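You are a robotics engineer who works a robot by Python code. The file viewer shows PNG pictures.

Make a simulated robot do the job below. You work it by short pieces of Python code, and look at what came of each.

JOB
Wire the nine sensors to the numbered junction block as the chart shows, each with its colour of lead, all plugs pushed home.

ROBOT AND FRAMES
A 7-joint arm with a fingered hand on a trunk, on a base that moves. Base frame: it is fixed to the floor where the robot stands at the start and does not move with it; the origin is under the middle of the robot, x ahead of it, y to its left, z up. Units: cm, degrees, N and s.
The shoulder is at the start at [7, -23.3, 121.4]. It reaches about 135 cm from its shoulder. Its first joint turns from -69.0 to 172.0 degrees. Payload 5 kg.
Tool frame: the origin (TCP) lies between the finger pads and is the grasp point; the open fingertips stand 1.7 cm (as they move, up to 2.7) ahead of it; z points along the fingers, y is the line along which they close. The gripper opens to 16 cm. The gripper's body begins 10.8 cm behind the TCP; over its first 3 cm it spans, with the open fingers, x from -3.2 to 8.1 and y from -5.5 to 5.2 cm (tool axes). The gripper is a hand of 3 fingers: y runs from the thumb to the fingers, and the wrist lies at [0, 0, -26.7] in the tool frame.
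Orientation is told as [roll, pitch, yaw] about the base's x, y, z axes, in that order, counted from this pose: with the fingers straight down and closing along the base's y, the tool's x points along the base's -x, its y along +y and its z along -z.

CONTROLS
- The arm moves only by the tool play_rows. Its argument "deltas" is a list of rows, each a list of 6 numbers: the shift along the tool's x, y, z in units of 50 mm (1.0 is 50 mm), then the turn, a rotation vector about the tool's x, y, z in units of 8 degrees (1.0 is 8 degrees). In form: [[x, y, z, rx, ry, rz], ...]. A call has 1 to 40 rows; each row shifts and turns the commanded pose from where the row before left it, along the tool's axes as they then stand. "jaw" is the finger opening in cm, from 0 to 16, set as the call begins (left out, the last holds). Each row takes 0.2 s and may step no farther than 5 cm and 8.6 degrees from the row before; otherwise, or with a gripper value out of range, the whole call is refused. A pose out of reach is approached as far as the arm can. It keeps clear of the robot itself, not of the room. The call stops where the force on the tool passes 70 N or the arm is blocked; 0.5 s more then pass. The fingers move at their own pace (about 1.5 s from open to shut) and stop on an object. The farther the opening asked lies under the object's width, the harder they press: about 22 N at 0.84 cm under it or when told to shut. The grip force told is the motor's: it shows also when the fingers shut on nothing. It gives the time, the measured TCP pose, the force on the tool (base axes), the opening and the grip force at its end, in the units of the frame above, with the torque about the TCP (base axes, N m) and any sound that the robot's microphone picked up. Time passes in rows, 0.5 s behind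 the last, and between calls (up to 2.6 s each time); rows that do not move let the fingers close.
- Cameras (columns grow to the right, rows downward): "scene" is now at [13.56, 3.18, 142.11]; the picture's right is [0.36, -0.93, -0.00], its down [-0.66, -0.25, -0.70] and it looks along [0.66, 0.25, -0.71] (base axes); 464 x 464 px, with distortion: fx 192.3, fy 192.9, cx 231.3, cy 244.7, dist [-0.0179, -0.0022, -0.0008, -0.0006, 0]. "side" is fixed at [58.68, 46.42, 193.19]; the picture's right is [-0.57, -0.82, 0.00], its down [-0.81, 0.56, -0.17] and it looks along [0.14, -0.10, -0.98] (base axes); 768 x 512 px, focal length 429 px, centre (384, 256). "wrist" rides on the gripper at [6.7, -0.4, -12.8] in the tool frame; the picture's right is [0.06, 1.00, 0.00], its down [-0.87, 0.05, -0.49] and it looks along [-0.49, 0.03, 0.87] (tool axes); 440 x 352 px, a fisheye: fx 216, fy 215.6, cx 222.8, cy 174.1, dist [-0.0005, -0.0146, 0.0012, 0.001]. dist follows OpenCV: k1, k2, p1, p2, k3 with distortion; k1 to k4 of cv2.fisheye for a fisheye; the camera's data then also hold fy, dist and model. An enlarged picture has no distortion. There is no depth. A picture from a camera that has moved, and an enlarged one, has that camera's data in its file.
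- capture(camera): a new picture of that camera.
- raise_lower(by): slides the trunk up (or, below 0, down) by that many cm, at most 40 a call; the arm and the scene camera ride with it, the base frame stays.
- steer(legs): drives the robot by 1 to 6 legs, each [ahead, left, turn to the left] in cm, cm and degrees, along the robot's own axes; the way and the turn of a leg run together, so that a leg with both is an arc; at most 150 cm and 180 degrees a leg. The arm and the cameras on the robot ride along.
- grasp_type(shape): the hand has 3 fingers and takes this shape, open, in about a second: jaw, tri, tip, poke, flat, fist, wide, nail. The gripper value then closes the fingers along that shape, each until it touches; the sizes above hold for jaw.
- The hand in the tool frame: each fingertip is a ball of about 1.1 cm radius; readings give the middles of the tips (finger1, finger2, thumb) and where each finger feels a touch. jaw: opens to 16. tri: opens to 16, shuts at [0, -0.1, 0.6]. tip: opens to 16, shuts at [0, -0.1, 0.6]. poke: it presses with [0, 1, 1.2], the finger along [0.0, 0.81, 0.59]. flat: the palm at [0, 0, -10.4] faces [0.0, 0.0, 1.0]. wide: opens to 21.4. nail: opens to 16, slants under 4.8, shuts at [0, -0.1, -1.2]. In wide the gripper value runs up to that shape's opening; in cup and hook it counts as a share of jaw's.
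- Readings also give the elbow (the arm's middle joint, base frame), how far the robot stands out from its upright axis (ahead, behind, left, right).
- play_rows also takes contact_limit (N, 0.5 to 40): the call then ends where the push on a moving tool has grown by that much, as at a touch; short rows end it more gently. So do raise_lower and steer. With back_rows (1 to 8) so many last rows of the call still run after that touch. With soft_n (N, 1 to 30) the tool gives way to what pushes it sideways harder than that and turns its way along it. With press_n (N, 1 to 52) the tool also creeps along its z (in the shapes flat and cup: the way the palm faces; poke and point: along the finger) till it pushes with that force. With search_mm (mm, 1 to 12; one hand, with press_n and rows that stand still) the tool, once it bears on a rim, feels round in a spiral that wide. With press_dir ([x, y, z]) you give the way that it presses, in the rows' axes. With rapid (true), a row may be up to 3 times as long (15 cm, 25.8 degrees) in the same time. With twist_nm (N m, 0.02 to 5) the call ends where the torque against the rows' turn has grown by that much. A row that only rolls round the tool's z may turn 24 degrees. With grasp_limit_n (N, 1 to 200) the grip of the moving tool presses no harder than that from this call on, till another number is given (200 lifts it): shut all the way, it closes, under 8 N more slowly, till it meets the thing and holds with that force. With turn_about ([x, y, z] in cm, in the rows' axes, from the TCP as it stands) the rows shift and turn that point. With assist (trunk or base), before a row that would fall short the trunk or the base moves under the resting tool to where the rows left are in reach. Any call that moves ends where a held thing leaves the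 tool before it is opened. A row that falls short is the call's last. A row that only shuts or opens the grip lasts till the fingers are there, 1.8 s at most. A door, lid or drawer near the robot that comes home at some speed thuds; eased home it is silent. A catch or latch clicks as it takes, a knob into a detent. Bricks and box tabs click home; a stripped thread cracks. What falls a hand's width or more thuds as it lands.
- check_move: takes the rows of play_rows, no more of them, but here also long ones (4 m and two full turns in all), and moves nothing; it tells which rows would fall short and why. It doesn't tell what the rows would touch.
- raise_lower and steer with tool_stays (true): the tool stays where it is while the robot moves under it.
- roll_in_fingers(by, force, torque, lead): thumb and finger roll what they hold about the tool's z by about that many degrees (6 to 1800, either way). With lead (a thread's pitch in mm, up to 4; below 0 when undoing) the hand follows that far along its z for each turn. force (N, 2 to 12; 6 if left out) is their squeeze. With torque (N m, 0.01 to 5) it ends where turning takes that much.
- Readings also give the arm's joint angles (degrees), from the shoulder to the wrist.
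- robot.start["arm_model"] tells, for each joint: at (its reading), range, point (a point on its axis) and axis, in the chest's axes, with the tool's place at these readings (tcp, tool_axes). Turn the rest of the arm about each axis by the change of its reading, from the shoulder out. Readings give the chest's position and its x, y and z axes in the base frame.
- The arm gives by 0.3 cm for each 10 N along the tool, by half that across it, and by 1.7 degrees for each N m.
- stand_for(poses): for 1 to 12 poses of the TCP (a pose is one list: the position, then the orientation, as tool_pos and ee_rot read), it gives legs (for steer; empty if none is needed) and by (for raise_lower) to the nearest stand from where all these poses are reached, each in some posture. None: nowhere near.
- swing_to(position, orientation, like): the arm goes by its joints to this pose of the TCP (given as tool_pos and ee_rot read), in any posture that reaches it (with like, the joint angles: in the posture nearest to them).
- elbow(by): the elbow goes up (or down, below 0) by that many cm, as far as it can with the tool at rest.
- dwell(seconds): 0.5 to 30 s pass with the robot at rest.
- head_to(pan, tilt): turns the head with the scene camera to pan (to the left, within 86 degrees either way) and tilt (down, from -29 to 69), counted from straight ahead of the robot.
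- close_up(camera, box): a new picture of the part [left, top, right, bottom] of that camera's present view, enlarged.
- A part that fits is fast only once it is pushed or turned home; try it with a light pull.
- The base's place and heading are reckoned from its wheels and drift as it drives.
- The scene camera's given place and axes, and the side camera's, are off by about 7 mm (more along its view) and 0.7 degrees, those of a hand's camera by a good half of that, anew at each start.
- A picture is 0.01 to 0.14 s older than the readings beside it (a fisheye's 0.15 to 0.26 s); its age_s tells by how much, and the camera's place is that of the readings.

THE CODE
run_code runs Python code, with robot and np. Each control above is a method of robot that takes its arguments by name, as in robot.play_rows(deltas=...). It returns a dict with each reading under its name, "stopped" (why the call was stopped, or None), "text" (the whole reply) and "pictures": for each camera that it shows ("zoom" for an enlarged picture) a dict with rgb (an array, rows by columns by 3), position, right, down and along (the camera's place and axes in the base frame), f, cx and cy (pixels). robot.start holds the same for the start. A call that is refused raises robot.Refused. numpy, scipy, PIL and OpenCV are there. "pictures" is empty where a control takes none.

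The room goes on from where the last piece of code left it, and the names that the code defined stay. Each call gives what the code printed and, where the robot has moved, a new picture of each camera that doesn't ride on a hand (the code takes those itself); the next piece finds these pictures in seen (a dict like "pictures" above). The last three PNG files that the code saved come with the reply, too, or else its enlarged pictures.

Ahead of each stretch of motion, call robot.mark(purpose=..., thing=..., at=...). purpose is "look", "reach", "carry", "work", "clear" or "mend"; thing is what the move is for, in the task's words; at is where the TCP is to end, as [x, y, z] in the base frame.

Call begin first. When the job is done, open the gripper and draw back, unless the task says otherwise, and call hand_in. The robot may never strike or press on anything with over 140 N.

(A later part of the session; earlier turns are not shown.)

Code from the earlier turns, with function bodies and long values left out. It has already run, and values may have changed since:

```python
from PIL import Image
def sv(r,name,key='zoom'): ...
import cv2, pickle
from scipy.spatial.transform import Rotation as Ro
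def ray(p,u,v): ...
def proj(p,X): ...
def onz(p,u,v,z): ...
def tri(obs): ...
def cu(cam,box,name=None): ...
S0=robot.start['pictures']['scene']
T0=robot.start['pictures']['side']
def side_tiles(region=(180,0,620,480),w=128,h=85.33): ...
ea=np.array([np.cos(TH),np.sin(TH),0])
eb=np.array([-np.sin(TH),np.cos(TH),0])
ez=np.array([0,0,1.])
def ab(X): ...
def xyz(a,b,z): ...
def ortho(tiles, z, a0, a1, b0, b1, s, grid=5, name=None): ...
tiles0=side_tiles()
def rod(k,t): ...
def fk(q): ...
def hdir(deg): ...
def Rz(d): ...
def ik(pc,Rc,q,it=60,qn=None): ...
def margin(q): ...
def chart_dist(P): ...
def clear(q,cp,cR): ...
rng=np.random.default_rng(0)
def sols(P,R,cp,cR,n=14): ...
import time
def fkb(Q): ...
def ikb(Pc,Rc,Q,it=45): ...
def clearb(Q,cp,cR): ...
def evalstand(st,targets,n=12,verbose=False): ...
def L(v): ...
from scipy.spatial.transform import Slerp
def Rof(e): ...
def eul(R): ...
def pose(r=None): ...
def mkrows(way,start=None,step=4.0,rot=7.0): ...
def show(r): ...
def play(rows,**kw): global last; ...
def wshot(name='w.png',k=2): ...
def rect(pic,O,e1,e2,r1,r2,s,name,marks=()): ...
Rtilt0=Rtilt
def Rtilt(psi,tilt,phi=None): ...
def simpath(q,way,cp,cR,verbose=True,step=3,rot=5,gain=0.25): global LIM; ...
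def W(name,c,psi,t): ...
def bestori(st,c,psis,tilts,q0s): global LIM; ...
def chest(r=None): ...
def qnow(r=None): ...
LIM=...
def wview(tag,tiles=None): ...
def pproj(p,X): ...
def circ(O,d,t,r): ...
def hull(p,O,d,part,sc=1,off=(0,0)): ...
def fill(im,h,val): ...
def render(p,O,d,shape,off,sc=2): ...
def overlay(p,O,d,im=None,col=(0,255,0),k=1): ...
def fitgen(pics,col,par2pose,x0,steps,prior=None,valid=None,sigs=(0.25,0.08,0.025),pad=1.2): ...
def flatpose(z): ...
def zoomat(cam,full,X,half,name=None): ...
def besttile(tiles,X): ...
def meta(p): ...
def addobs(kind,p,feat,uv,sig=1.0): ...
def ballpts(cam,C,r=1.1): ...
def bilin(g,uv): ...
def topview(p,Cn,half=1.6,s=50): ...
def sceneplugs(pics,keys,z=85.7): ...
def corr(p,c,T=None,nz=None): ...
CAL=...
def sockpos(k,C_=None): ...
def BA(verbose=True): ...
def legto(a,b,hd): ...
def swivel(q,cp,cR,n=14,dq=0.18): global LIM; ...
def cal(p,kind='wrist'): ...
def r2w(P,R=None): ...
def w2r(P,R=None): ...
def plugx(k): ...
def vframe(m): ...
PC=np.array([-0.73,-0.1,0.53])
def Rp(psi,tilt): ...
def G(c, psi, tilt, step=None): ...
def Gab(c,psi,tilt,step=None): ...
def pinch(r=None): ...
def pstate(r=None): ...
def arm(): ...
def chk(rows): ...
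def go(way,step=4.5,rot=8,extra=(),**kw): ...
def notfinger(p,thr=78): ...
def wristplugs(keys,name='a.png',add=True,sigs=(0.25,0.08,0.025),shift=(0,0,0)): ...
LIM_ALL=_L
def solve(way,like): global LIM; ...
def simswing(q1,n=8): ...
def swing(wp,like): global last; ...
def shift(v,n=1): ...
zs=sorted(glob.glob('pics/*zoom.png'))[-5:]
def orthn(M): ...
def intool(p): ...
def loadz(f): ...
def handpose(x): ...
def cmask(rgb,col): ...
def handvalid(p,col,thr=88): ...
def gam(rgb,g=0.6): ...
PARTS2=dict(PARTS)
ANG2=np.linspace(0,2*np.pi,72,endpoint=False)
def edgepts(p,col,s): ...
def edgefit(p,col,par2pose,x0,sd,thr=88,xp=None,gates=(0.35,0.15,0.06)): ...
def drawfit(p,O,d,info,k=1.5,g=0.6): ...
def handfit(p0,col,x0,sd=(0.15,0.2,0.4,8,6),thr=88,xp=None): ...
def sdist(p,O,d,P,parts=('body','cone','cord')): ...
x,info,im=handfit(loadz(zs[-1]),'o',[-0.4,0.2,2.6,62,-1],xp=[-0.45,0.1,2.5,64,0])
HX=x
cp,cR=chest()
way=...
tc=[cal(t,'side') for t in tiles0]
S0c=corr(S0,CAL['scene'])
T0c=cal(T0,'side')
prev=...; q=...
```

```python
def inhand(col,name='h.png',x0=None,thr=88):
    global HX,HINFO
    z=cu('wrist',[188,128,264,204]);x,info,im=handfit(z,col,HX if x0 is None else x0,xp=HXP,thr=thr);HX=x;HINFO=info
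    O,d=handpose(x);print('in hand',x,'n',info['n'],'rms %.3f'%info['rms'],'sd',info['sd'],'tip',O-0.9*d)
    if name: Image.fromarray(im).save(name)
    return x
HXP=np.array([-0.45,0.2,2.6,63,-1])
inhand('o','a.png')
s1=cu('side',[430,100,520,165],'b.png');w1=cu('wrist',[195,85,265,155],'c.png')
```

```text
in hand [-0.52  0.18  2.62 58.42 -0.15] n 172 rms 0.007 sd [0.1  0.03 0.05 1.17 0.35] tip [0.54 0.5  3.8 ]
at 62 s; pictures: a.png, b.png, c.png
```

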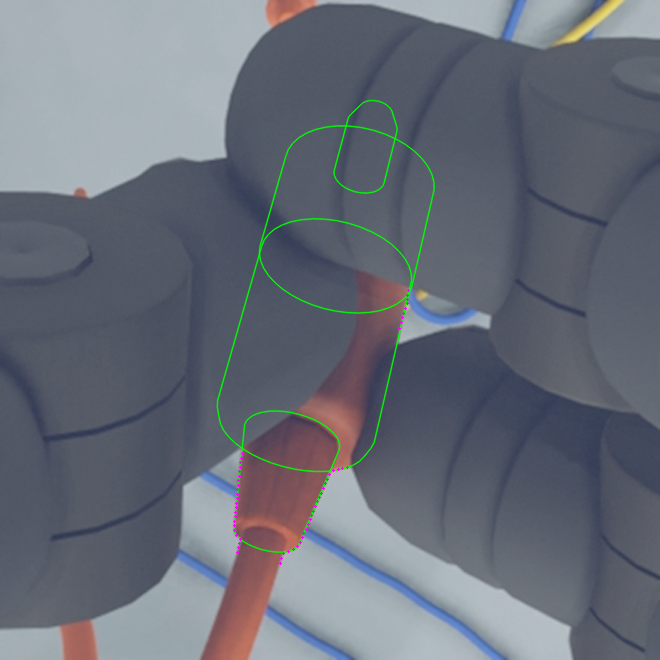

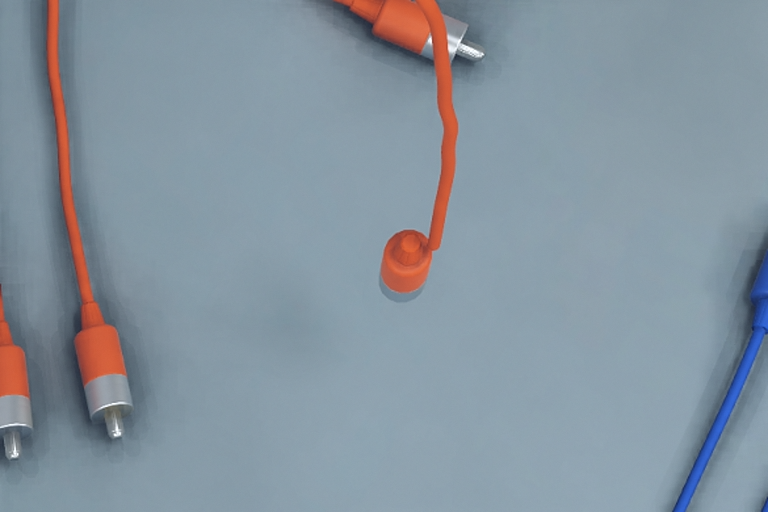

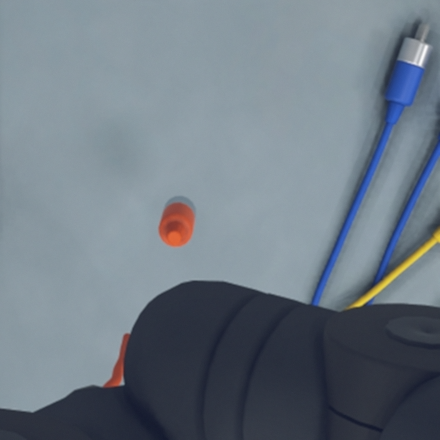

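```python
def smoothrows(way,speed=4.0,rot=7.0,box=6.5,start=None):
    # waypoints -> rows; the path is averaged over `box` rows, which rounds corners and stills the hanging plug
    p,R=start or pose();Ps=[p];Rs=[R];ts=[0.]
    for w in way:
        sp=w[2] if len(w)>2 else speed
        ts.append(ts[-1]+max(np.linalg.norm(w[0]-Ps[-1])/sp,np.degrees(Ro.from_matrix(Rs[-1].T@w[1]).magnitude())/rot,1e-3));Ps.append(w[0]);Rs.append(w[1])
    Ps=np.array(Ps);sl=Slerp(ts,Ro.from_matrix(Rs));n=int(np.ceil(ts[-1]+box));rows=[]
    for i in range(1,n+1):
        tt=np.clip(i-np.linspace(0,box,27),0,ts[-1]);P=np.array([np.interp(tt,ts,Ps[:,j]).mean() for j in range(3)]);Q=sl(tt).mean().as_matrix()
        rows.append([float(c) for c in np.r_[R.T@(P-p)/5,np.degrees(Ro.from_matrix(R.T@Q).as_rotvec())/8]]);p,R=P,Q
    return rows
def flow(way,speed=4.0,rot=7.0,box=6.5,extra=(),**kw):
    rows=smoothrows(way,speed,rot,box)+list(extra);print('rows',len(rows))
    if len(rows)>40: raise RuntimeError('too many rows')
    if not chk(rows): raise RuntimeError('out of reach')
    r=play(rows,**kw);show(r);print('  ',pstate(),arm());return r
flow([Gab((100,-24,138),-90,-12),Gab((100.5,10,138),-90,-22),Gab((100.5,57,136),-90,-26)],speed=3.8)
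cu('side',[130,330,330,463],'a.png');inhand('o','b.png');wshot('c.png');
```

```text
rows 34
t 70.5 stopped: stopped in row 28: the held thing left the tool; the commanded pose is now the measured one
  tool_pos [73.74, 78.62, 136.79] | ee_rot [-7.8, -23.5, 141.7] | ft_force [-0.2, -0.5, 0.0] | torque [0.04, 0.0, -0.01] | opening 0.0 | grip_force 22.0 | fingertips [[1.54, 0.36, 0.44], [-1.44, 0.51, 0.31], [0.0, -0.53, 0.19]] | joint angles [6.1, 120.4, -20.6, 98.0, -46.5, 40.8, -41.4] | elbow [60.64, 26.74, 178.86]
  * joints allow a turn about the tool's z of [220.0, -160.0]
  * heard thud, thud
  * stopped in row 28 the held thing left the tool; the commanded pose is now the measured one
   pinch ab [100.15  42.14 136.61] psi -89.7 tilt -24.5 roll 0.5 elbow ab [ 67.  -0. 179.] chart 41.6 wall 5.1
in hand [-0.41  0.45  2.6  62.75 -0.84] n 34 rms 0.017 sd [0.16 0.08 0.4  6.99 3.37] tip [0.3  0.63 3.84]
at 72 s; pictures: scene, side, a.png, b.png, c.png
```

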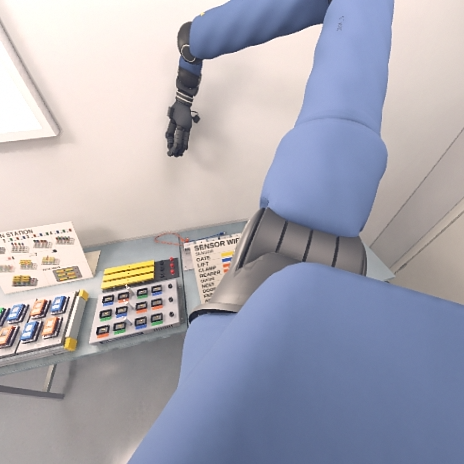

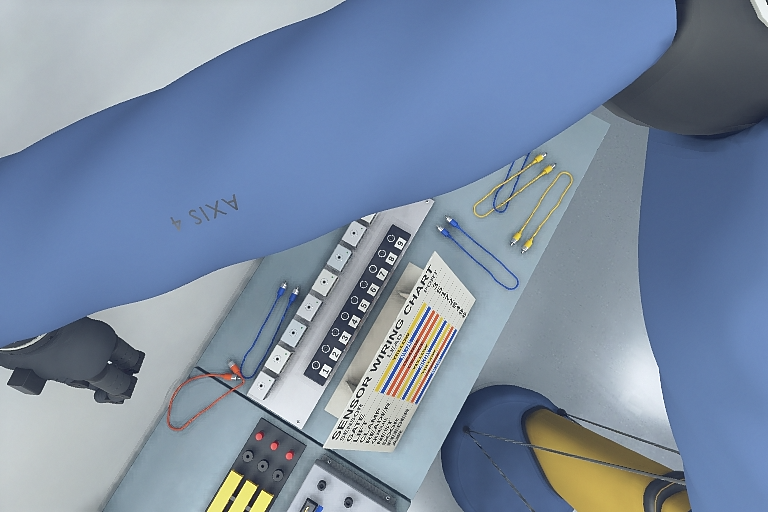

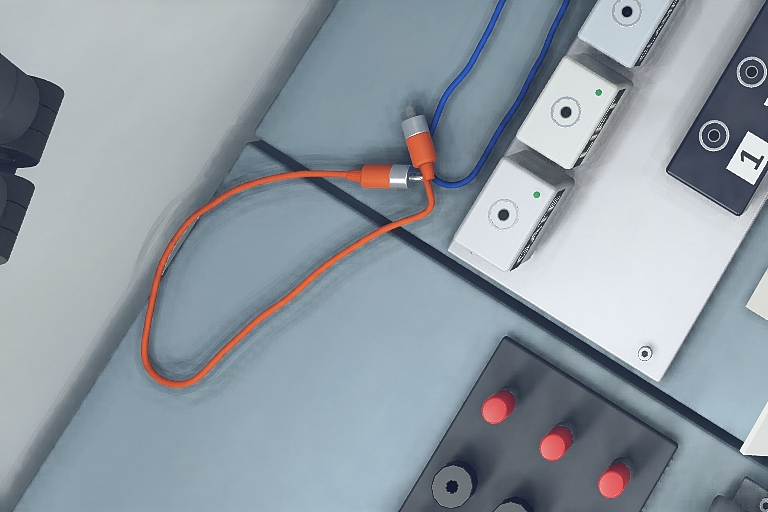

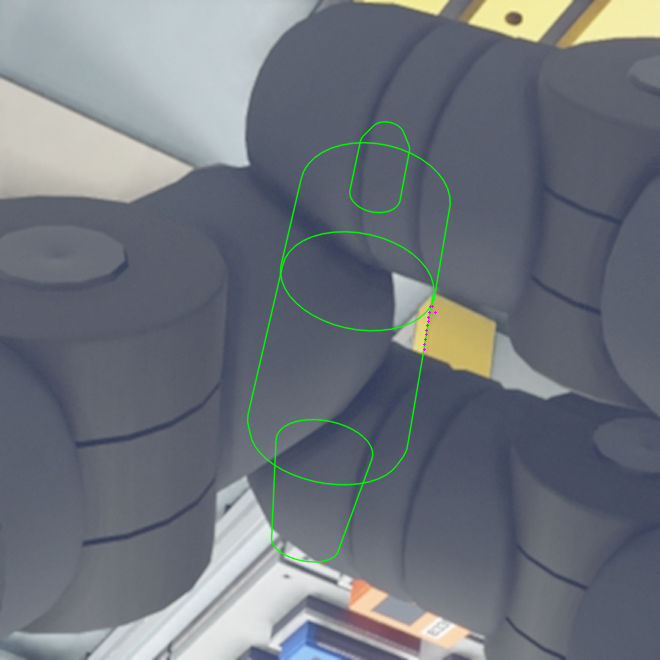

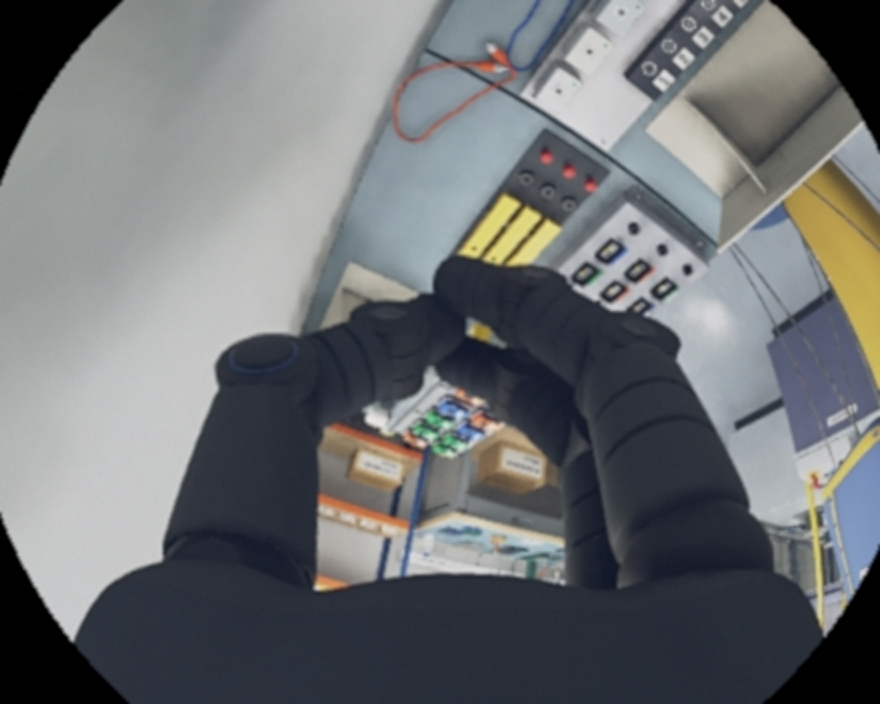

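```python
def sidemap(a0,a1,b0,b1,s=20,z=84.7,name='m.png',grid=5):
    T=cal(T0,'side');uv=pproj(T,np.array([xyz(a,b,z) for a in (a0,a1) for b in (b0,b1)]))
    lo=np.maximum(uv.min(0),0);hi=np.minimum(uv.max(0),[768,512]);tl=[]
    for y in np.arange(lo[1],hi[1]-5,78):
        for x in np.arange(lo[0],hi[0]-5,120):
            x1=min(x+128,768);y1=min(y+85.33,512);tl.append(cal(cu('side',[x1-128,y1-85.33,x1,y1]),'side'))
    ortho(tl,z,a0,a1,b0,b1,s,grid=grid,name=name);return tl
tl=sidemap(76,113,25,80,s=22,name='a.png')
cu('scene',[90,215,200,300],'b.png');
```

```text
at 72 s; pictures: a.png, b.png
```

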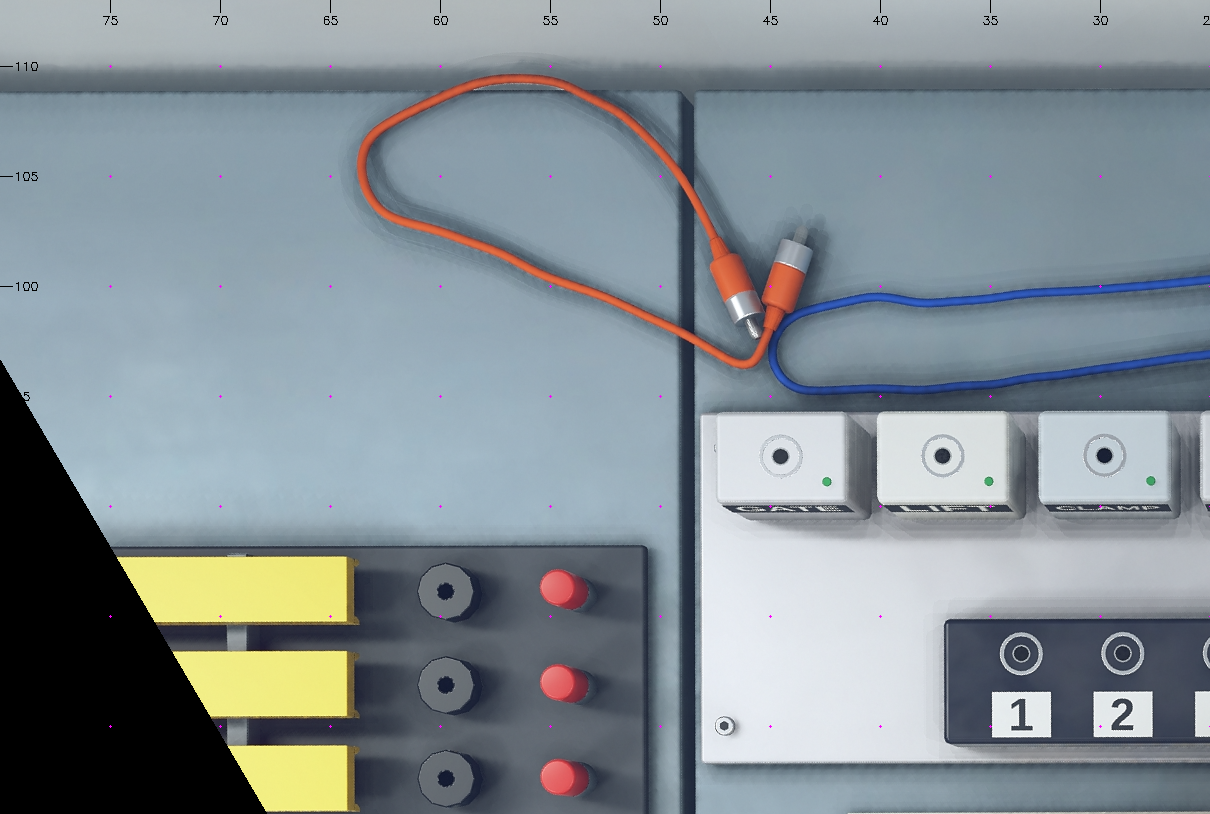

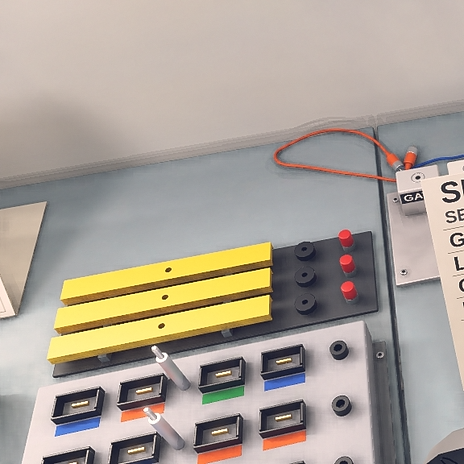

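```python
def sideplug(x0,col,z=None,name=None,sigs=(0.5,0.25,0.08,0.025)):
    z=z or CAL['z'][0];O,d=flatpose(z)(x0);p=cal(zoomat('side',cal(T0,'side'),O+1.5*d,42),'side')
    x,e=fitgen([p],col,flatpose(z),x0,[0.1,0.1,2],sigs=sigs,pad=2.0);O,d=flatpose(z)(x);print('side fit',x,round(e,1))
    if name: u,v=pproj(p,O+1.5*d);Image.fromarray(cv2.getRectSubPix(overlay(p,O,d,k=2),(600,600),(2*u,2*v))).save(name)
    return x
xb=sideplug([98.6,46.0,-156],'o',name='a.png',sigs=(0.15,0.06,0.025));xa=sideplug([101.9,43.8,-18],'o',sigs=(0.15,0.06,0.025))
def V(c,psi,tilt=0,step=None):
    # upright three-finger pose; c is the point between the tips
    R=Rtilt0(psi,tilt);P,R=w2r(np.array(c)-R@np.array([0,-0.05,0.52]),R)
    return (P,R) if step is None else (P,R,step)
ZT=83.95;d=hdir(xb[2]);ms=hdir(xb[2]-90);tgt=xyz(xb[0],xb[1],ZT+1.45)-2.5*d
robot.mark(purpose='mend',thing='dropped orange lead',at=L(V(tgt,xb[2])[0]))
way=[V(xyz(100,47,112),-140,-10),V(tgt-1.3*d+0.3*ms+6*ez,xb[2],0)]
cp,cR=chest();simpath(qnow(),[('',)+w for w in way+[V(tgt,xb[2]),V(xyz(100.5,57,86),160),V(xyz(100.5,65.5,86),88),Gab((100.5,65.5,85.3),88,64)]],cp,cR,gain=0)
flow(way,speed=4.5,box=3,jaw=2.1)
wshot('b.png');
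```

```text
side fit [  98.41   45.91 -157.04] 37.7
side fit [101.81  43.76 -18.74] 12.7
           [-33. 113.   7. 102. -52.   7.  39.] min margin 28 chart 24.3 wall 6.1 err 0.000
           [-66. 123.  18.  85. -38.  15.  59.] min margin 0 chart 23.2 wall 4.5 err 0.090
           [-66. 128.  10.  84. -25.  16.  65.] min margin 0 chart 26.5 wall 3.6 err 0.249
           [-66. 140.   6.  81. -18.  21. 120.] min margin 0 chart 27.4 wall 3.2 err 0.358
           [-66. 135.  30.  77. -39.  16. 172.] min margin 0 chart 31.9 wall 2.1 err 0.714
           [-66. 124.   3.  82.  61.   1. 162.] min margin 0 chart 24.8 wall 1.5 err 1.209
rows 19
t 76.3 stopped: None
  tool_pos [72.45, 85.17, 91.77] | ee_rot [0.0, 0.1, 47.8] | ft_force [0.8, 0.1, -0.3] | torque [0.0, -0.03, 0.03] | opening 2.16 | grip_force 0.0 | fingertips [[1.48, 2.16, 0.62], [-1.5, 2.07, 0.58], [-0.03, -2.17, 0.5]] | joint angles [-65.3, 128.4, 6.8, 85.9, -27.2, 18.3, 64.8] | elbow [62.08, 59.99, 162.53]
  * joints allow a turn about the tool's z of [100.0, -250.0]
   pinch ab [102.68  47.96  91.24] psi 178.5 tilt 0.1 roll -2.8 elbow ab [ 82.  29. 163.] chart 25.7 wall 5.1
at 76 s; pictures: scene, side, a.png, b.png
```

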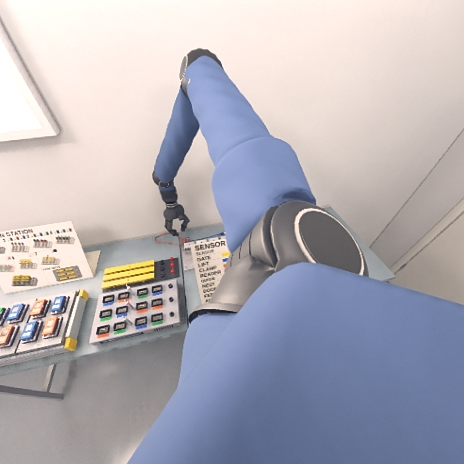

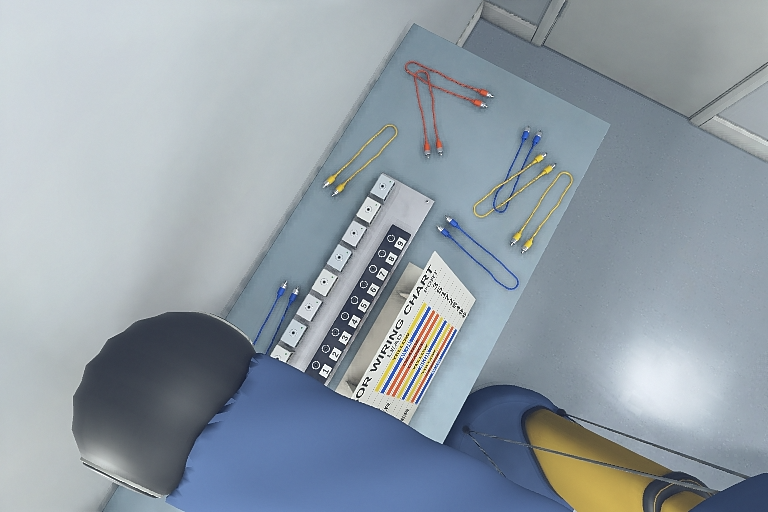

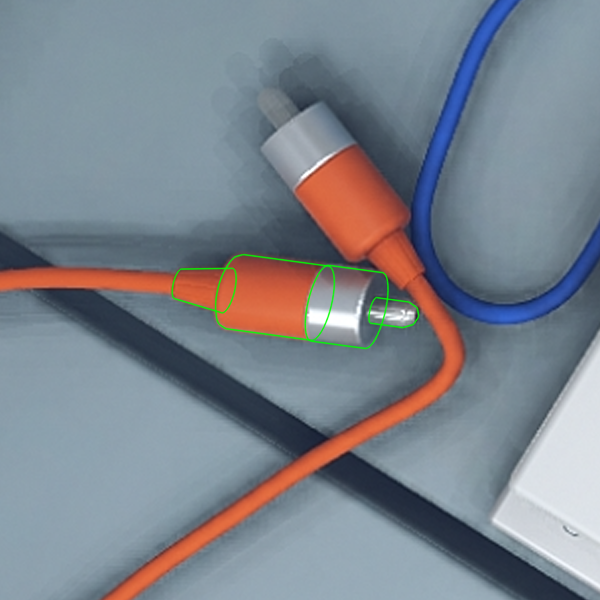

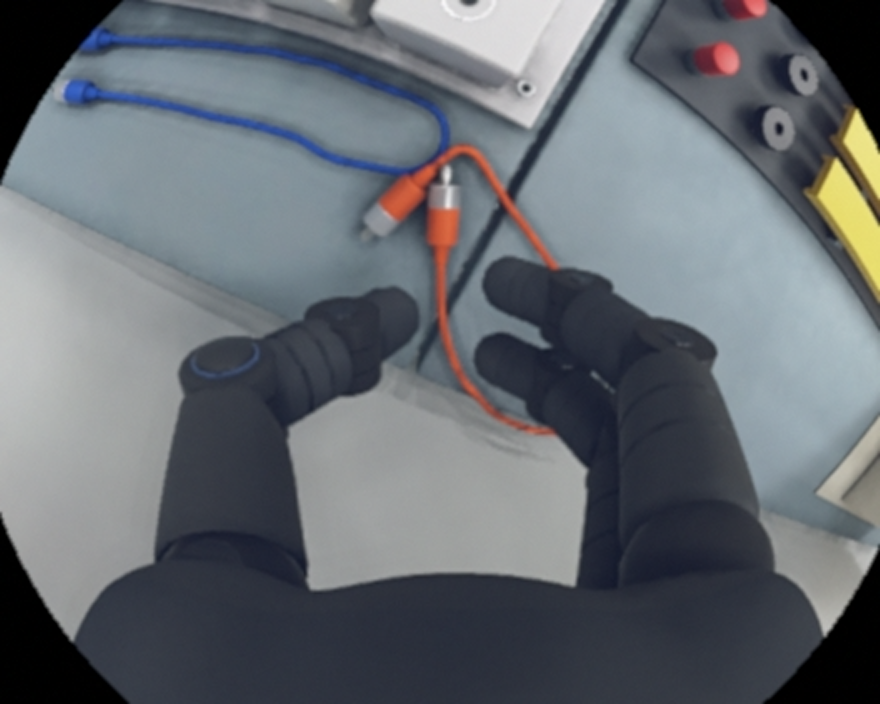

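```python
swivel(qnow(),*chest(),n=14,dq=0.25)
def freepose(x):
    d=-(hdir(x[2])*np.cos(np.radians(x[4]))+ez*np.sin(np.radians(x[4])));return xyz(x[0],x[1],x[3]),d
def wplug(x0,col,name='a.png',sd=(0.5,0.5,8,0.08,3),thr=80,coarse=True,z=None):
    x0=np.array(x0,float)
    if len(x0)==3:x0=np.r_[x0,z or CAL['z'][0],0]
    w=cal(robot.capture(camera='wrist')['pictures']['wrist']);O,d=freepose(x0);dist=np.linalg.norm(O-w['position'])
    p=cal(zoomat('wrist',w,O+1.7*d,max(36,216*3.2/dist)));xs=x0.copy()
    if coarse:
        xx,e=fitgen([p],col,lambda y:freepose(np.r_[y,x0[3:]]),x0[:3],[0.1,0.1,2],sigs=(0.25,0.08),pad=2.0,valid=[notfinger(p,60)]);xs[:3]=xx
    x,info=edgefit(p,col,freepose,xs,sd,thr,xp=x0,gates=(0.15,0.08,0.05));O,d=freepose(x)
    print('wrist fit',x,'n',info['n'],'rms %.3f'%info['rms'],'sd',info['sd'])
    if name: Image.fromarray(drawfit(p,O,d,info,g=0.8)).save(name)
    return x
xb5=wplug(xb,'o',sd=(0.5,0.5,8,0.4,12));xa5=wplug(xa,'o','b.png',sd=(0.5,0.5,8,0.4,12))
```

```text
0 [-65. 128.   7.  86. -27.  18.  65.] elbow [ 82.  28. 162.] m 1 chart 25.2 wall 5.4
1 [-65. 134.  -1.  86. -18.  20.  70.] elbow [ 82.  32. 164.] m 1 chart 25.2 wall 5.4
2 [-65. 139.  -8.  87.  -9.  21.  76.] elbow [ 81.  36. 165.] m 1 chart 25.2 wall 5.4
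wrist fit [  98.6    45.85 -156.84   84.85    1.79] n 195 rms 0.010 sd [0.02 0.02 0.17 0.13 1.49]
wrist fit [101.56  43.76 -19.89  86.33  -2.97] n 122 rms 0.015 sd [0.02 0.03 0.46 0.12 1.88]
at 76 s; pictures: a.png, b.png
```

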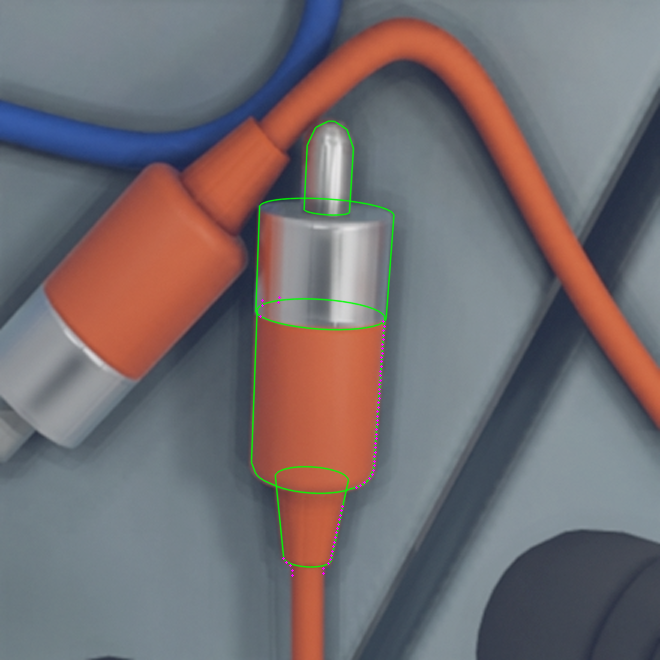

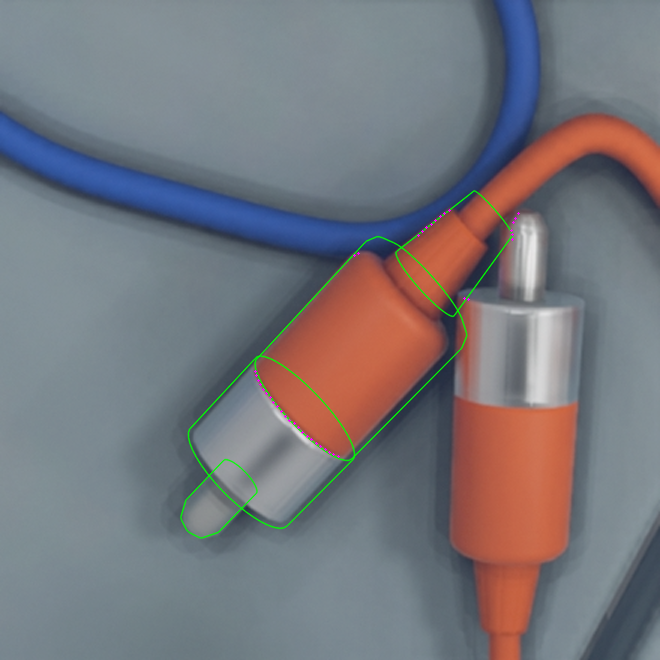

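```python
def edgepts(p,col,s):
    f=cv2.GaussianBlur(p['rgb'].astype(np.float32),(0,0),0.7);m=cv2.GaussianBlur(cmask(f,col),(0,0),1.0)
    b=cv2.morphologyEx((m>0.5).astype(np.uint8),cv2.MORPH_CLOSE,np.ones((3,3),np.uint8))
    cs,_=cv2.findContours(b,cv2.RETR_LIST,cv2.CHAIN_APPROX_NONE);cs=[c[:,0] for c in cs if len(c)>25]
    if not cs: return np.zeros((0,2)),np.zeros((0,3)),np.zeros((0,2))
    P=np.vstack(cs).astype(np.float32);mb=cv2.GaussianBlur(b.astype(np.float32),(0,0),1.5)
    H,Wd=b.shape;P=P[(P[:,0]>6)&(P[:,0]<Wd-7)&(P[:,1]>6)&(P[:,1]<H-7)]
    gx=cv2.Sobel(mb,cv2.CV_32F,1,0);gy=cv2.Sobel(mb,cv2.CV_32F,0,1);I=P.astype(int);N=-np.stack([gx[I[:,1],I[:,0]],gy[I[:,1],I[:,0]]],1);N/=np.linalg.norm(N,axis=1)[:,None]+1e-9
    ts=np.arange(-5,5.01,0.25);S=P[:,None]+ts[None,:,None]*N[:,None];V_=bilin(f,S)
    inn=V_[:,:5].mean(1);out=V_[:,-6:-2].mean(1);dv=out-inn;con=np.linalg.norm(dv,axis=1)
    a=((V_-inn[:,None])*dv[:,None]).sum(2)/(con[:,None]**2+1e-6);t=np.clip(ts[0]+0.25*(np.clip(1-a,0,1).sum(1)-0.5),-3,3)
    return P+t[:,None]*N,out,N
def chart_dist(P):
    A_=np.stack([P@ea,P@eb,P[:,2]],1);p0=np.array([57,84.]);p1=np.array([72.2,110.7]);d=p1-p0
    t=np.clip(((A_[:,[0,2]]-p0)@d)/(d@d),0,1);dd=np.linalg.norm(A_[:,[0,2]]-(p0+t[:,None]*d),axis=1)
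    return np.hypot(dd,np.maximum(0,np.maximum(-0.8-A_[:,1],A_[:,1]-41.5)))
SIDEPOS=np.array(T0['position'])
def clearb(Q,cp,cR):
    p,R,pts,_=fkb(Q);W_=pts@cR.T+cp;p=p@cR.T+cp;z=R[:,:,2]@cR.T
    c=np.full(len(Q),99.);w=c.copy()
    for s0,s1,rad in [(W_[:,1],W_[:,3],7.5),(W_[:,3],W_[:,4],6),(W_[:,4],W_[:,5],5),(W_[:,5],p-z*12,5)]:
        P=s0[:,None]+(s1-s0)[:,None]*np.linspace(0,1,9)[None,:,None]
        c=np.minimum(c,chart_dist(P.reshape(-1,3)).reshape(len(Q),-1).min(1)-rad);w=np.minimum(w,(111.3-P@ea).min(1)-rad)
        w=np.minimum(w,np.linalg.norm(P-SIDEPOS,axis=2).min(1)-rad-5)
    return c,w
def clear(q,cp,cR): c,w=clearb(q[None],cp,cR);return c[0],w[0]
def simb(Q,way,cp,cR,step=4.5,rot=8,log=None):
    # least-motion model of the arm; Q must already be at way[0]; way in the same frame as cp,cR
    Q=Q.copy();n=len(Q);M=np.full(n,99.);C_=M.copy();W_=M.copy();E=np.zeros(n);p,R=way[0][:2]
    for w in way[1:]:
        P,Rq=w[:2];rv=Ro.from_matrix(R.T@Rq).as_rotvec();k=max(1,int(np.ceil(max(np.linalg.norm(P-p)/step,np.degrees(np.linalg.norm(rv))/rot))));m_=np.full(n,99.);c_=m_.copy();w_=m_.copy()
        for i in range(1,k+1):
            Pi=cR.T@(p+(P-p)*i/k-cp);Ri=cR.T@R@Ro.from_rotvec(rv*i/k).as_matrix()
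            for it in range(2):
                pp,RR,pts,axs=fkb(Q);e=np.concatenate([(Pi-pp)/30,Ro.from_matrix(Ri@RR.transpose(0,2,1)).as_rotvec()],1)
                J=np.concatenate([np.cross(axs,pp[:,None]-pts)/30,axs],2).transpose(0,2,1)
                dq=(J.transpose(0,2,1)@np.linalg.solve(J@J.transpose(0,2,1)+1e-3*np.eye(6),e[...,None]))[...,0];Q=Q+dq*np.minimum(1,0.4/(np.abs(dq).max(1,keepdims=True)+1e-9))
            c,w2=clearb(Q,cp,cR);m_=np.minimum(m_,np.degrees(np.minimum(Q-LIM_ALL[:,0],LIM_ALL[:,1]-Q)).min(1));c_=np.minimum(c_,c);w_=np.minimum(w_,w2);E=np.maximum(E,np.abs(e).max(1))
        M=np.minimum(M,m_);C_=np.minimum(C_,c_);W_=np.minimum(W_,w_);p,R=P,Rq
        if log is not None: log.append((Q.copy(),m_,c_,w_))
    return Q,M,C_,W_,E
def starts(w,cp,cR,n=40):
    global LIM
    LIM=LIM_ALL;Q=np.radians(np.stack([rng.uniform(-30,130,n),rng.uniform(0,120,n),rng.uniform(-130,0,n),rng.uniform(30,110,n),np.zeros(n),np.zeros(n),rng.uniform(-160,160,n)],1))
    Q,ok=ikb(np.tile(cR.T@(w[0]-cp),(n,1)),np.tile(cR.T@w[1],(n,1,1)),Q,it=30);Q=Q[ok];out=[Q]
    for sg in (-1,1):
        Qs=Q.copy()
        for i in range(3):
            if not len(Qs):break
            pp,RR,pts,axs=fkb(Qs);J=np.concatenate([np.cross(axs,pp[:,None]-pts)/30,axs],2).transpose(0,2,1);nv=np.linalg.svd(J)[2][:,-1];nv*=np.sign(nv[:,2:3])*sg
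            Qs,ok=ikb(np.tile(cR.T@(w[0]-cp),(len(Qs),1)),np.tile(cR.T@w[1],(len(Qs),1,1)),np.clip(Qs+0.3*nv,LIM[:,0],LIM[:,1]),it=6);Qs=Qs[ok];out.append(Qs)
    Q=np.vstack(out);keep=[]
    for q in Q:
        if all(np.abs(q-k).max()>0.14 for k in keep):keep.append(q)
    return np.array(keep).reshape(-1,7)
def Gw(c,psi,tilt): R=Rp(psi,tilt);return (xyz(*c)-R@PC,R)
def Vw(c,psi,tilt=0): R=Rtilt0(psi,tilt);return (xyz(*c)-R@np.array([0,-0.05,0.52]),R)
def score(M,C_,W_,E): return np.minimum(np.minimum(M,(C_-1)*5),(W_+1)*6)-100*(E>0.05)
def trystand(st,way,verbose=False):
    cp=xyz(st[0],st[1],st[3] if len(st)>3 else 151.3);cR=Rz(25+st[2]);Q0_=starts(way[0],cp,cR)
    if not len(Q0_): return -200,None
    log=[];Q,M,C_,W_,E=simb(Q0_,way,cp,cR,log=log);s=score(M,C_,W_,E);i=s.argmax()
    if verbose:
        print('   start',np.degrees(Q0_[i]).round(0))
        for q,m,c,w in log: print('   ',np.degrees(q[i]).round(0),'m %.0f chart %.1f wall %.1f'%(m[i],c[i],w[i]))
    return s[i],Q0_[i]
C1=[Vw((100.9,46.8,85.4),-157),Vw((100.5,57,86),150),Vw((100.5,65.5,85.4),88),Gw((100.5,65.5,85.3),88,64),Gw((99,58,105),140,20),Gw((99,56,125),220,-10),Gw((100,56,135),-90,-26),Gw((100,45,118),-90,-26),Gw((91.4,29.2,100),-90,-26),Gw((91.4,29.2,92.5),-90,-26),
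    Gw((93,27,104),-90,-15),Gw((96,36,106),180,5),Gw((100.5,52,93),88,55),Gw((100.5,58,85.3),88,64),Gw((99,50,106),130,25),Gw((90,40,110),220,-10),Gw((83.1,33.2,98),-90,-26),Gw((83.1,33.2,90),-90,-26)]
t0=time.time()
for ba,bb in [(3,35),(5,50),(15,35),(15,50),(15,65),(20,20)]:
    print((ba,bb),['%d: %.0f'%(hd,trystand((ba,bb,hd),C1)[0]) for hd in (0,15,30,42,54)])
print(time.time()-t0)
```

```text
(3, 35) ['0: -167', '15: -30', '30: -18', '42: 5', '54: -2']
(5, 50) ['0: -30', '15: -8', '30: 2', '42: -2', '54: -8']
(15, 35) ['0: -31', '15: 1', '30: 7', '42: 3', '54: -3']
(15, 50) ['0: -4', '15: 7', '30: 5', '42: -0', '54: 1']
(15, 65) ['0: -4', '15: 9', '30: -1', '42: -7', '54: 1']
(20, 20) ['0: -129', '15: -32', '30: 6', '42: 5', '54: -2']
16.573718070983887
at 76 s; pictures: none, as the robot has not moved
```

```python
for st in [(15,50,15),(15,35,30),(15,65,15)]:
    print(st);trystand(st,C1,True)
```

```text
(15, 50, 15)
   start [  80.   33. -111.   79.  -62.   -3.   39.]
    [  75.   26. -101.   73.  -70.   -8.   92.] m 14 chart 20.9 wall 3.7
    [ 70.  18. -90.  64. -76. -14. 151.] m 8 chart 16.2 wall 2.8
    [ 48.  40. -78.  76. -20.  22. 109.] m 15 chart 1.5 wall 4.0
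    [  90.   33. -104.   82.  -68.   21.   81.] m 16 chart 5.7 wall 1.2
    [ 112.   36. -112.  101.  -68.   12.   15.] m 14 chart 27.9 wall 2.2
    [ 116.   43. -112.   96.  -59.   30.  -40.] m 17 chart 34.4 wall 4.8
    [ 108.   52. -118.   98.  -52.   24.  -49.] m 26 chart 28.9 wall 4.8
    [  99.   66. -126.  103.  -43.   16.  -63.] m 21 chart 15.0 wall 6.2
    [  92.   63. -127.   99.  -37.   15.  -64.] m 20 chart 15.2 wall 13.4
    [ 105.   63. -128.  103.  -55.   13.  -60.] m 19 chart 15.7 wall 11.8
    [ 100.   49. -118.   99.  -69.   10.   40.] m 15 chart 17.3 wall 8.2
    [ 59.  54. -88.  88. -24.  19. 115.] m 16 chart 10.9 wall 3.3
    [ 51.  46. -86.  78. -14.  26. 113.] m 58 chart 3.3 wall 7.0
    [  92.   42. -108.   87.  -62.   25.   88.] m 22 chart 7.6 wall 1.5
    [ 109.   53. -123.  117.  -59.   -2.   11.] m 21 chart 14.8 wall 2.5
    [ 100.   67. -131.  114.  -38.    8.  -57.] m 16 chart 6.8 wall 18.8
    [  92.   63. -132.  108.  -31.    6.  -60.] m 15 chart 7.0 wall 21.1
(15, 35, 30)
   start [  77.   40. -105.   81.  -65.   -6.   47.]
    [ 73.  31. -96.  72. -72.  -9. 100.] m 12 chart 21.1 wall 3.3
    [ 69.  22. -86.  60. -76. -15. 157.] m 8 chart 17.2 wall 2.6
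    [ 44.  45. -76.  79. -11.  14. 117.] m 14 chart 5.0 wall 3.6
    [ 87.  41. -99.  83. -69.  16.  90.] m 15 chart 8.7 wall 0.6
    [ 109.   43. -107.  100.  -75.    7.   23.] m 9 chart 27.9 wall 1.6
    [ 113.   51. -105.   98.  -65.   22.  -32.] m 11 chart 34.4 wall 4.8
    [ 104.   62. -110.  103.  -56.   15.  -41.] m 21 chart 28.9 wall 4.8
    [  93.   77. -118.  111.  -44.    7.  -53.] m 29 chart 15.0 wall 6.2
    [  87.   74. -121.  107.  -36.    5.  -55.] m 26 chart 15.2 wall 12.7
    [  99.   74. -118.  111.  -59.    5.  -49.] m 25 chart 15.7 wall 11.0
    [  97.   57. -111.  104.  -73.    6.   52.] m 11 chart 17.3 wall 7.7
    [ 58.  61. -90.  94. -14.  10. 125.] m 14 chart 14.8 wall 3.0
    [ 50.  52. -89.  82.  -1.  17. 122.] m 48 chart 8.5 wall 7.0
    [  91.   51. -106.   91.  -59.   20.   99.] m 25 chart 12.2 wall 1.4
    [ 106.   59. -119.  120.  -64.   -6.   24.] m 20 chart 14.8 wall 2.3
    [  95.   75. -126.  120.  -38.   -2.  -47.] m 21 chart 6.8 wall 18.8
    [  88.   71. -129.  115.  -29.   -3.  -50.] m 18 chart 7.0 wall 19.7
(15, 65, 15)
   start [  81.   45. -114.   83.  -60.   -2.   31.]
    [  76.   39. -104.   81.  -67.   -7.   87.] m 17 chart 21.2 wall 3.8
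    [ 71.  32. -93.  76. -73. -12. 149.] m 11 chart 17.8 wall 3.1
    [ 48.  50. -81.  77. -18.  31. 109.] m 18 chart 2.5 wall 4.4
    [  92.   45. -108.   87.  -68.   22.   74.] m 16 chart 6.7 wall 1.3
    [ 114.   50. -114.  105.  -71.   11.    5.] m 12 chart 27.9 wall 2.1
    [ 119.   55. -114.   97.  -66.   32.  -52.] m 14 chart 34.4 wall 4.8
    [ 110.   63. -120.   96.  -59.   27.  -63.] m 19 chart 28.9 wall 4.8
    [ 101.   75. -128.   96.  -50.   23.  -78.] m 19 chart 15.0 wall 6.2
    [  94.   72. -129.   92.  -41.   23.  -78.] m 18 chart 15.2 wall 13.4
    [ 108.   73. -128.   97.  -61.   16.  -76.] m 18 chart 15.7 wall 11.8
    [ 103.   60. -120.   98.  -71.    9.   27.] m 13 chart 17.3 wall 8.0
    [ 60.  63. -91.  86. -23.  30. 111.] m 14 chart 11.2 wall 3.3
    [ 51.  55. -89.  77. -12.  36. 111.] m 57 chart 3.7 wall 7.0
    [  95.   53. -113.   88.  -64.   28.   78.] m 20 chart 7.9 wall 1.5
    [ 112.   68. -126.  116.  -63.   -0.   -4.] m 19 chart 14.8 wall 2.5
    [ 104.   79. -134.  108.  -46.   15.  -73.] m 13 chart 6.8 wall 18.8
    [  96.   74. -136.  103.  -35.   15.  -73.] m 11 chart 7.0 wall 21.7
at 76 s; pictures: none, as the robot has not moved
```

```python
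def chestw(): return r2w(*chest())
def swingpath(q0,q1,cp,cR,n=12,verbose=False):
    Q=q0+(q1-q0)*np.linspace(0,1,n+1)[:,None];p,R,pts,_=fkb(Q);P=p@cR.T+cp;c,w=clearb(Q,cp,cR)
    d=P[-1]-P[0];t=np.clip((P-P[0])@d/(d@d+1e-9),0,1);dev=np.linalg.norm(P-P[0]-t[:,None]*d,axis=1).max();sink=min(P[0,2],P[-1,2])-P[:,2].min()
    if verbose:
        for i in range(n+1):print('   ',ab(P[i]).round(0),'chart %.0f wall %.0f'%(c[i],w[i]))
    return dev,sink,min(c.min(),(chart_dist(P)-8).min()),min(w.min(),(111.3-8-P@ea).min()),np.linalg.norm(np.diff(P,axis=0),axis=1).sum()
cp,cR=chestw();p0=r2w(*pose())
res=[]
for s_ in [(96,42,104),(92,30,112),(90,15,115),(88,30,122),(88,0,118)]:
    Q,M,C_,W_,E=simb(qnow()[None],[p0,Vw((100,47,100),-157),Vw(s_,-157)],cp,cR);q0=Q[0]
    for e_ in [(90,45,115),(80,70,120),(90,20,118),(85,0,120),(75,50,125)]:
        for q1 in starts(Vw(e_,-157),cp,cR,n=16):
            if q1[1]<np.radians(82) and q1[2]<np.radians(-70) and margin(q1)>8:
                res.append((swingpath(q0,q1,cp,cR),s_,e_,np.degrees(q0).round(0),np.degrees(q1).round(0),M[0]))
res=[r_ for r_ in res if r_[0][2]>5 and r_[0][3]>3];res.sort(key=lambda t:t[0][0])
for r_ in res[:14]:print(np.round(r_[0],1),*r_[1:])
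```

```text
[18.4  8.7  7.8  5.7 80.9] (96, 42, 104) (80, 70, 120) [-40. 124.  -6. 102. -36.  15.  62.] [ 121.   52. -128.  107.  -73.   14.   81.] 4.643425696093599
at 76 s; pictures: none, as the robot has not moved
```

```python
res=[];t0=time.time()
ends=[]
for e_ in [(72,72,112),(74,72,122),(65,65,118),(80,55,115),(82,40,118),(70,80,110),(78,62,108)]:
    for ps,tl in [(-131,0),(-131,-20),(-131,20),(-170,20),(-90,-20)]:
        for q1 in starts(Vw(e_,ps,tl),cp,cR,n=8):
            if q1[1]<np.radians(85) and q1[2]<np.radians(-60) and margin(q1)>8: ends.append((e_,ps,tl,q1))
print(len(ends),time.time()-t0)
for s_ in [(98,45,100),(96,42,108),(96,30,104),(94,20,104),(92,25,116),(96,10,102),(90,45,120)]:
  for ps,tl in [(-157,0),(-200,25)]:
    Q,M,C_,W_,E=simb(qnow()[None],[p0,Vw((100,47,98),-157),Vw(s_,ps,tl)],cp,cR);q0=Q[0]
    for e_,ps1,tl1,q1 in ends:
        res.append((swingpath(q0,q1,cp,cR,n=8),s_,ps,tl,e_,ps1,tl1,np.degrees(q0).round(0),np.degrees(q1).round(0),round(M[0])))
good=[r_ for r_ in res if r_[0][2]>4 and r_[0][3]>2.5 and r_[0][1]<3];good.sort(key=lambda t:t[0][0])
for r_ in good[:14]:print(np.round(r_[0],1),*r_[1:])
print(time.time()-t0)
```

```text
70 3.4790756702423096
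[ 8.6  2.   6.4  6.5 59.8] (96, 42, 108) -157 0 (74, 72, 122) -90 -20 [-35. 125.  -8. 104. -38.  17.  62.] [ 96.  67. -90. 120. -75.  -2.  17.] 6
[ 9.8  2.4  6.6  7.3 58.9] (96, 30, 104) -157 0 (74, 72, 122) -90 -20 [-25. 120. -24. 105. -35.  14.  54.] [ 96.  67. -90. 120. -75.  -2.  17.] 6
[11.6  2.2  5.2  5.5 40.8] (90, 45, 120) -200 25 (78, 62, 108) -90 -20 [-26. 118.  -1.  98. -55.  46.  95.] [ 64.  78. -71. 120. -67.  -9.   2.] 6
[12.1  2.5  5.1  5.5 42.1] (90, 45, 120) -200 25 (78, 62, 108) -90 -20 [-26. 118.  -1.  98. -55.  46.  95.] [ 70.  78. -79. 120. -65.  -9.   2.] 6
[12.8  2.9  4.9  5.5 43.8] (90, 45, 120) -200 25 (78, 62, 108) -90 -20 [-26. 118.  -1.  98. -55.  46.  95.] [ 79.  78. -89. 120. -63.  -8.   2.] 6
[12.9  0.5  8.5  3.3 66.7] (98, 45, 100) -157 0 (72, 72, 112) -90 -20 [-50. 126.  -0.  97. -33.  16.  64.] [ 75.  66. -78. 120. -73. -11.  15.] 6
[13.7  0.   8.1  3.2 53.4] (98, 45, 100) -157 0 (78, 62, 108) -90 -20 [-50. 126.  -0.  97. -33.  16.  64.] [ 64.  78. -71. 120. -67.  -9.   2.] 6
[13.9  0.   7.8  2.9 68.9] (98, 45, 100) -157 0 (74, 72, 122) -90 -20 [-50. 126.  -0.  97. -33.  16.  64.] [ 96.  67. -90. 120. -75.  -2.  17.] 6
[13.9  1.3  7.9  3.  69.6] (98, 45, 100) -157 0 (72, 72, 112) -90 -20 [-50. 126.  -0.  97. -33.  16.  64.] [ 86.  67. -91. 121. -68. -10.  15.] 6
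[14.6  0.   8.1  2.9 55.8] (98, 45, 100) -157 0 (78, 62, 108) -90 -20 [-50. 126.  -0.  97. -33.  16.  64.] [ 70.  78. -79. 120. -65.  -9.   2.] 6
[14.6  1.9  7.4  2.9 71.7] (98, 45, 100) -157 0 (72, 72, 112) -90 -20 [-50. 126.  -0.  97. -33.  16.  64.] [  93.   67. -100.  121.  -64.   -9.   16.] 6
[14.6  0.   7.9  2.7 72. ] (98, 45, 100) -157 0 (74, 72, 122) -90 -20 [-50. 126.  -0.  97. -33.  16.  64.] [ 106.   67. -103.  121.  -70.   -0.   18.] 6
[15.2  0.   8.2  2.6 75. ] (98, 45, 100) -157 0 (74, 72, 122) -90 -20 [-50. 126.  -0.  97. -33.  16.  64.] [ 115.   66. -114.  121.  -65.    1.   19.] 6
[15.4  2.9  6.5  2.7 74.8] (98, 45, 100) -157 0 (72, 72, 112) -90 -20 [-50. 126.  -0.  97. -33.  16.  64.] [ 103.   65. -112.  121.  -59.   -8.   17.] 6
6.347337484359741
at 76 s; pictures: none, as the robot has not moved
```

```python
robot.mark(purpose='mend',thing='arm posture for the dropped orange lead',at=L(V(xyz(95,44,122),-116,-20)[0]))
go([V(xyz(100,47,98),-157),V(xyz(96,42,109),-157)])
wp=V(xyz(74,72,122),-90,-20);q1,ok=solve(wp,[96,67,-90,120,-75,-2,17]);print(np.degrees(q1),ok)
sp=swingpath(qnow(),q1,*chestw(),verbose=True);print(sp)
if sp[0]<13 and sp[2]>4 and sp[3]>3:
    swing(wp,np.degrees(q1))
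    leg=legto(14,41,28);print(leg)
    last=robot.steer(legs=[leg]);show(last);print(last['robot x, y, heading'])
    CAL['T'][2]=CAL['T'][1].copy();STAND=2;print(pstate(),arm())
    wshot('a.png')
```

```text
t 78.4 stopped: None
  tool_pos [69.21, 77.1, 109.64] | ee_rot [0.0, 0.0, 47.8] | ft_force [-1.3, -0.4, 0.6] | torque [-0.01, 0.0, -0.01] | opening 2.16 | grip_force 0.0 | fingertips [[1.48, 2.16, 0.62], [-1.5, 2.07, 0.58], [-0.03, -2.17, 0.5]] | joint angles [-32.7, 126.1, -10.0, 104.9, -37.3, 17.7, 62.9] | elbow [61.59, 47.03, 176.6]
  * joints allow a turn about the tool's z of [120.0, -250.0]
   pinch ab [ 96.35  42.   109.11] psi 178.5 tilt -0.0 roll -2.7 elbow ab [ 76.  18. 177.] chart 20.9 wall 4.8
[ 95.64  67.22 -90.05 120.12 -74.55  -1.61  17.16] True
    [ 96.  42. 110.] chart 21 wall 5
    [ 96.  37. 112.] chart 22 wall 7
    [ 96.  34. 112.] chart 22 wall 11
    [ 94.  33. 111.] chart 20 wall 12
    [ 92.  34. 109.] chart 18 wall 14
    [ 90.  37. 108.] chart 15 wall 15
    [ 87.  42. 107.] chart 12 wall 17
    [ 84.  47. 107.] chart 10 wall 18
    [ 82.  53. 108.] chart 11 wall 20
    [ 79.  59. 111.] chart 14 wall 22
    [ 77.  64. 114.] chart 19 wall 23
    [ 75.  68. 118.] chart 24 wall 22
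    [ 74.  72. 122.] chart 30 wall 21
(np.float64(8.730637979709124), np.float64(2.9915027933475358), np.float64(5.798776248169405), np.float64(4.755861998816766), np.float64(60.15386492955878))
t 89.4 stopped: None
  tool_pos [36.97, 95.22, 122.47] | ee_rot [0.2, -19.7, 114.5] | ft_force [-0.3, 0.2, -0.2] | torque [0.0, 0.0, -0.01] | opening 2.16 | grip_force 0.1 | fingertips [[1.48, 2.16, 0.62], [-1.5, 2.07, 0.58], [-0.03, -2.17, 0.5]] | joint angles [93.9, 67.5, -87.2, 120.4, -75.9, -1.6, 17.3] | elbow [66.86, 50.02, 153.18]
   pinch ab [ 74.08  72.64 122.22] psi -114.3 tilt -18.0 roll 5.6 elbow ab [ 82.  18. 153.] chart 30.0 wall 20.8
[12.134481772842568, -2.3057945867057157, -25.900000000000006]
t 91.2 stopped: None
  tool_pos [66.21, 77.1, 122.67] | ee_rot [0.1, -19.9, 88.3] | ft_force [1.1, 0.2, -0.7] | torque [0.0, 0.0, 0.0] | opening 2.16 | grip_force 0.1 | fingertips [[1.48, 2.16, 0.62], [-1.5, 2.07, 0.58], [-0.03, -2.17, 0.5]] | joint angles [94.0, 67.5, -87.1, 120.7, -75.9, -1.6, 17.5] | elbow [73.07, 23.23, 153.06]
[-4.72, 42.79, 52.3]
pinch ab [ 93.39  43.79 122.42] psi -140.5 tilt -18.2 roll 5.6 elbow ab [ 77.  -9. 153.] chart 25.1 wall 15.4
at 91 s; pictures: scene, side, a.png
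```

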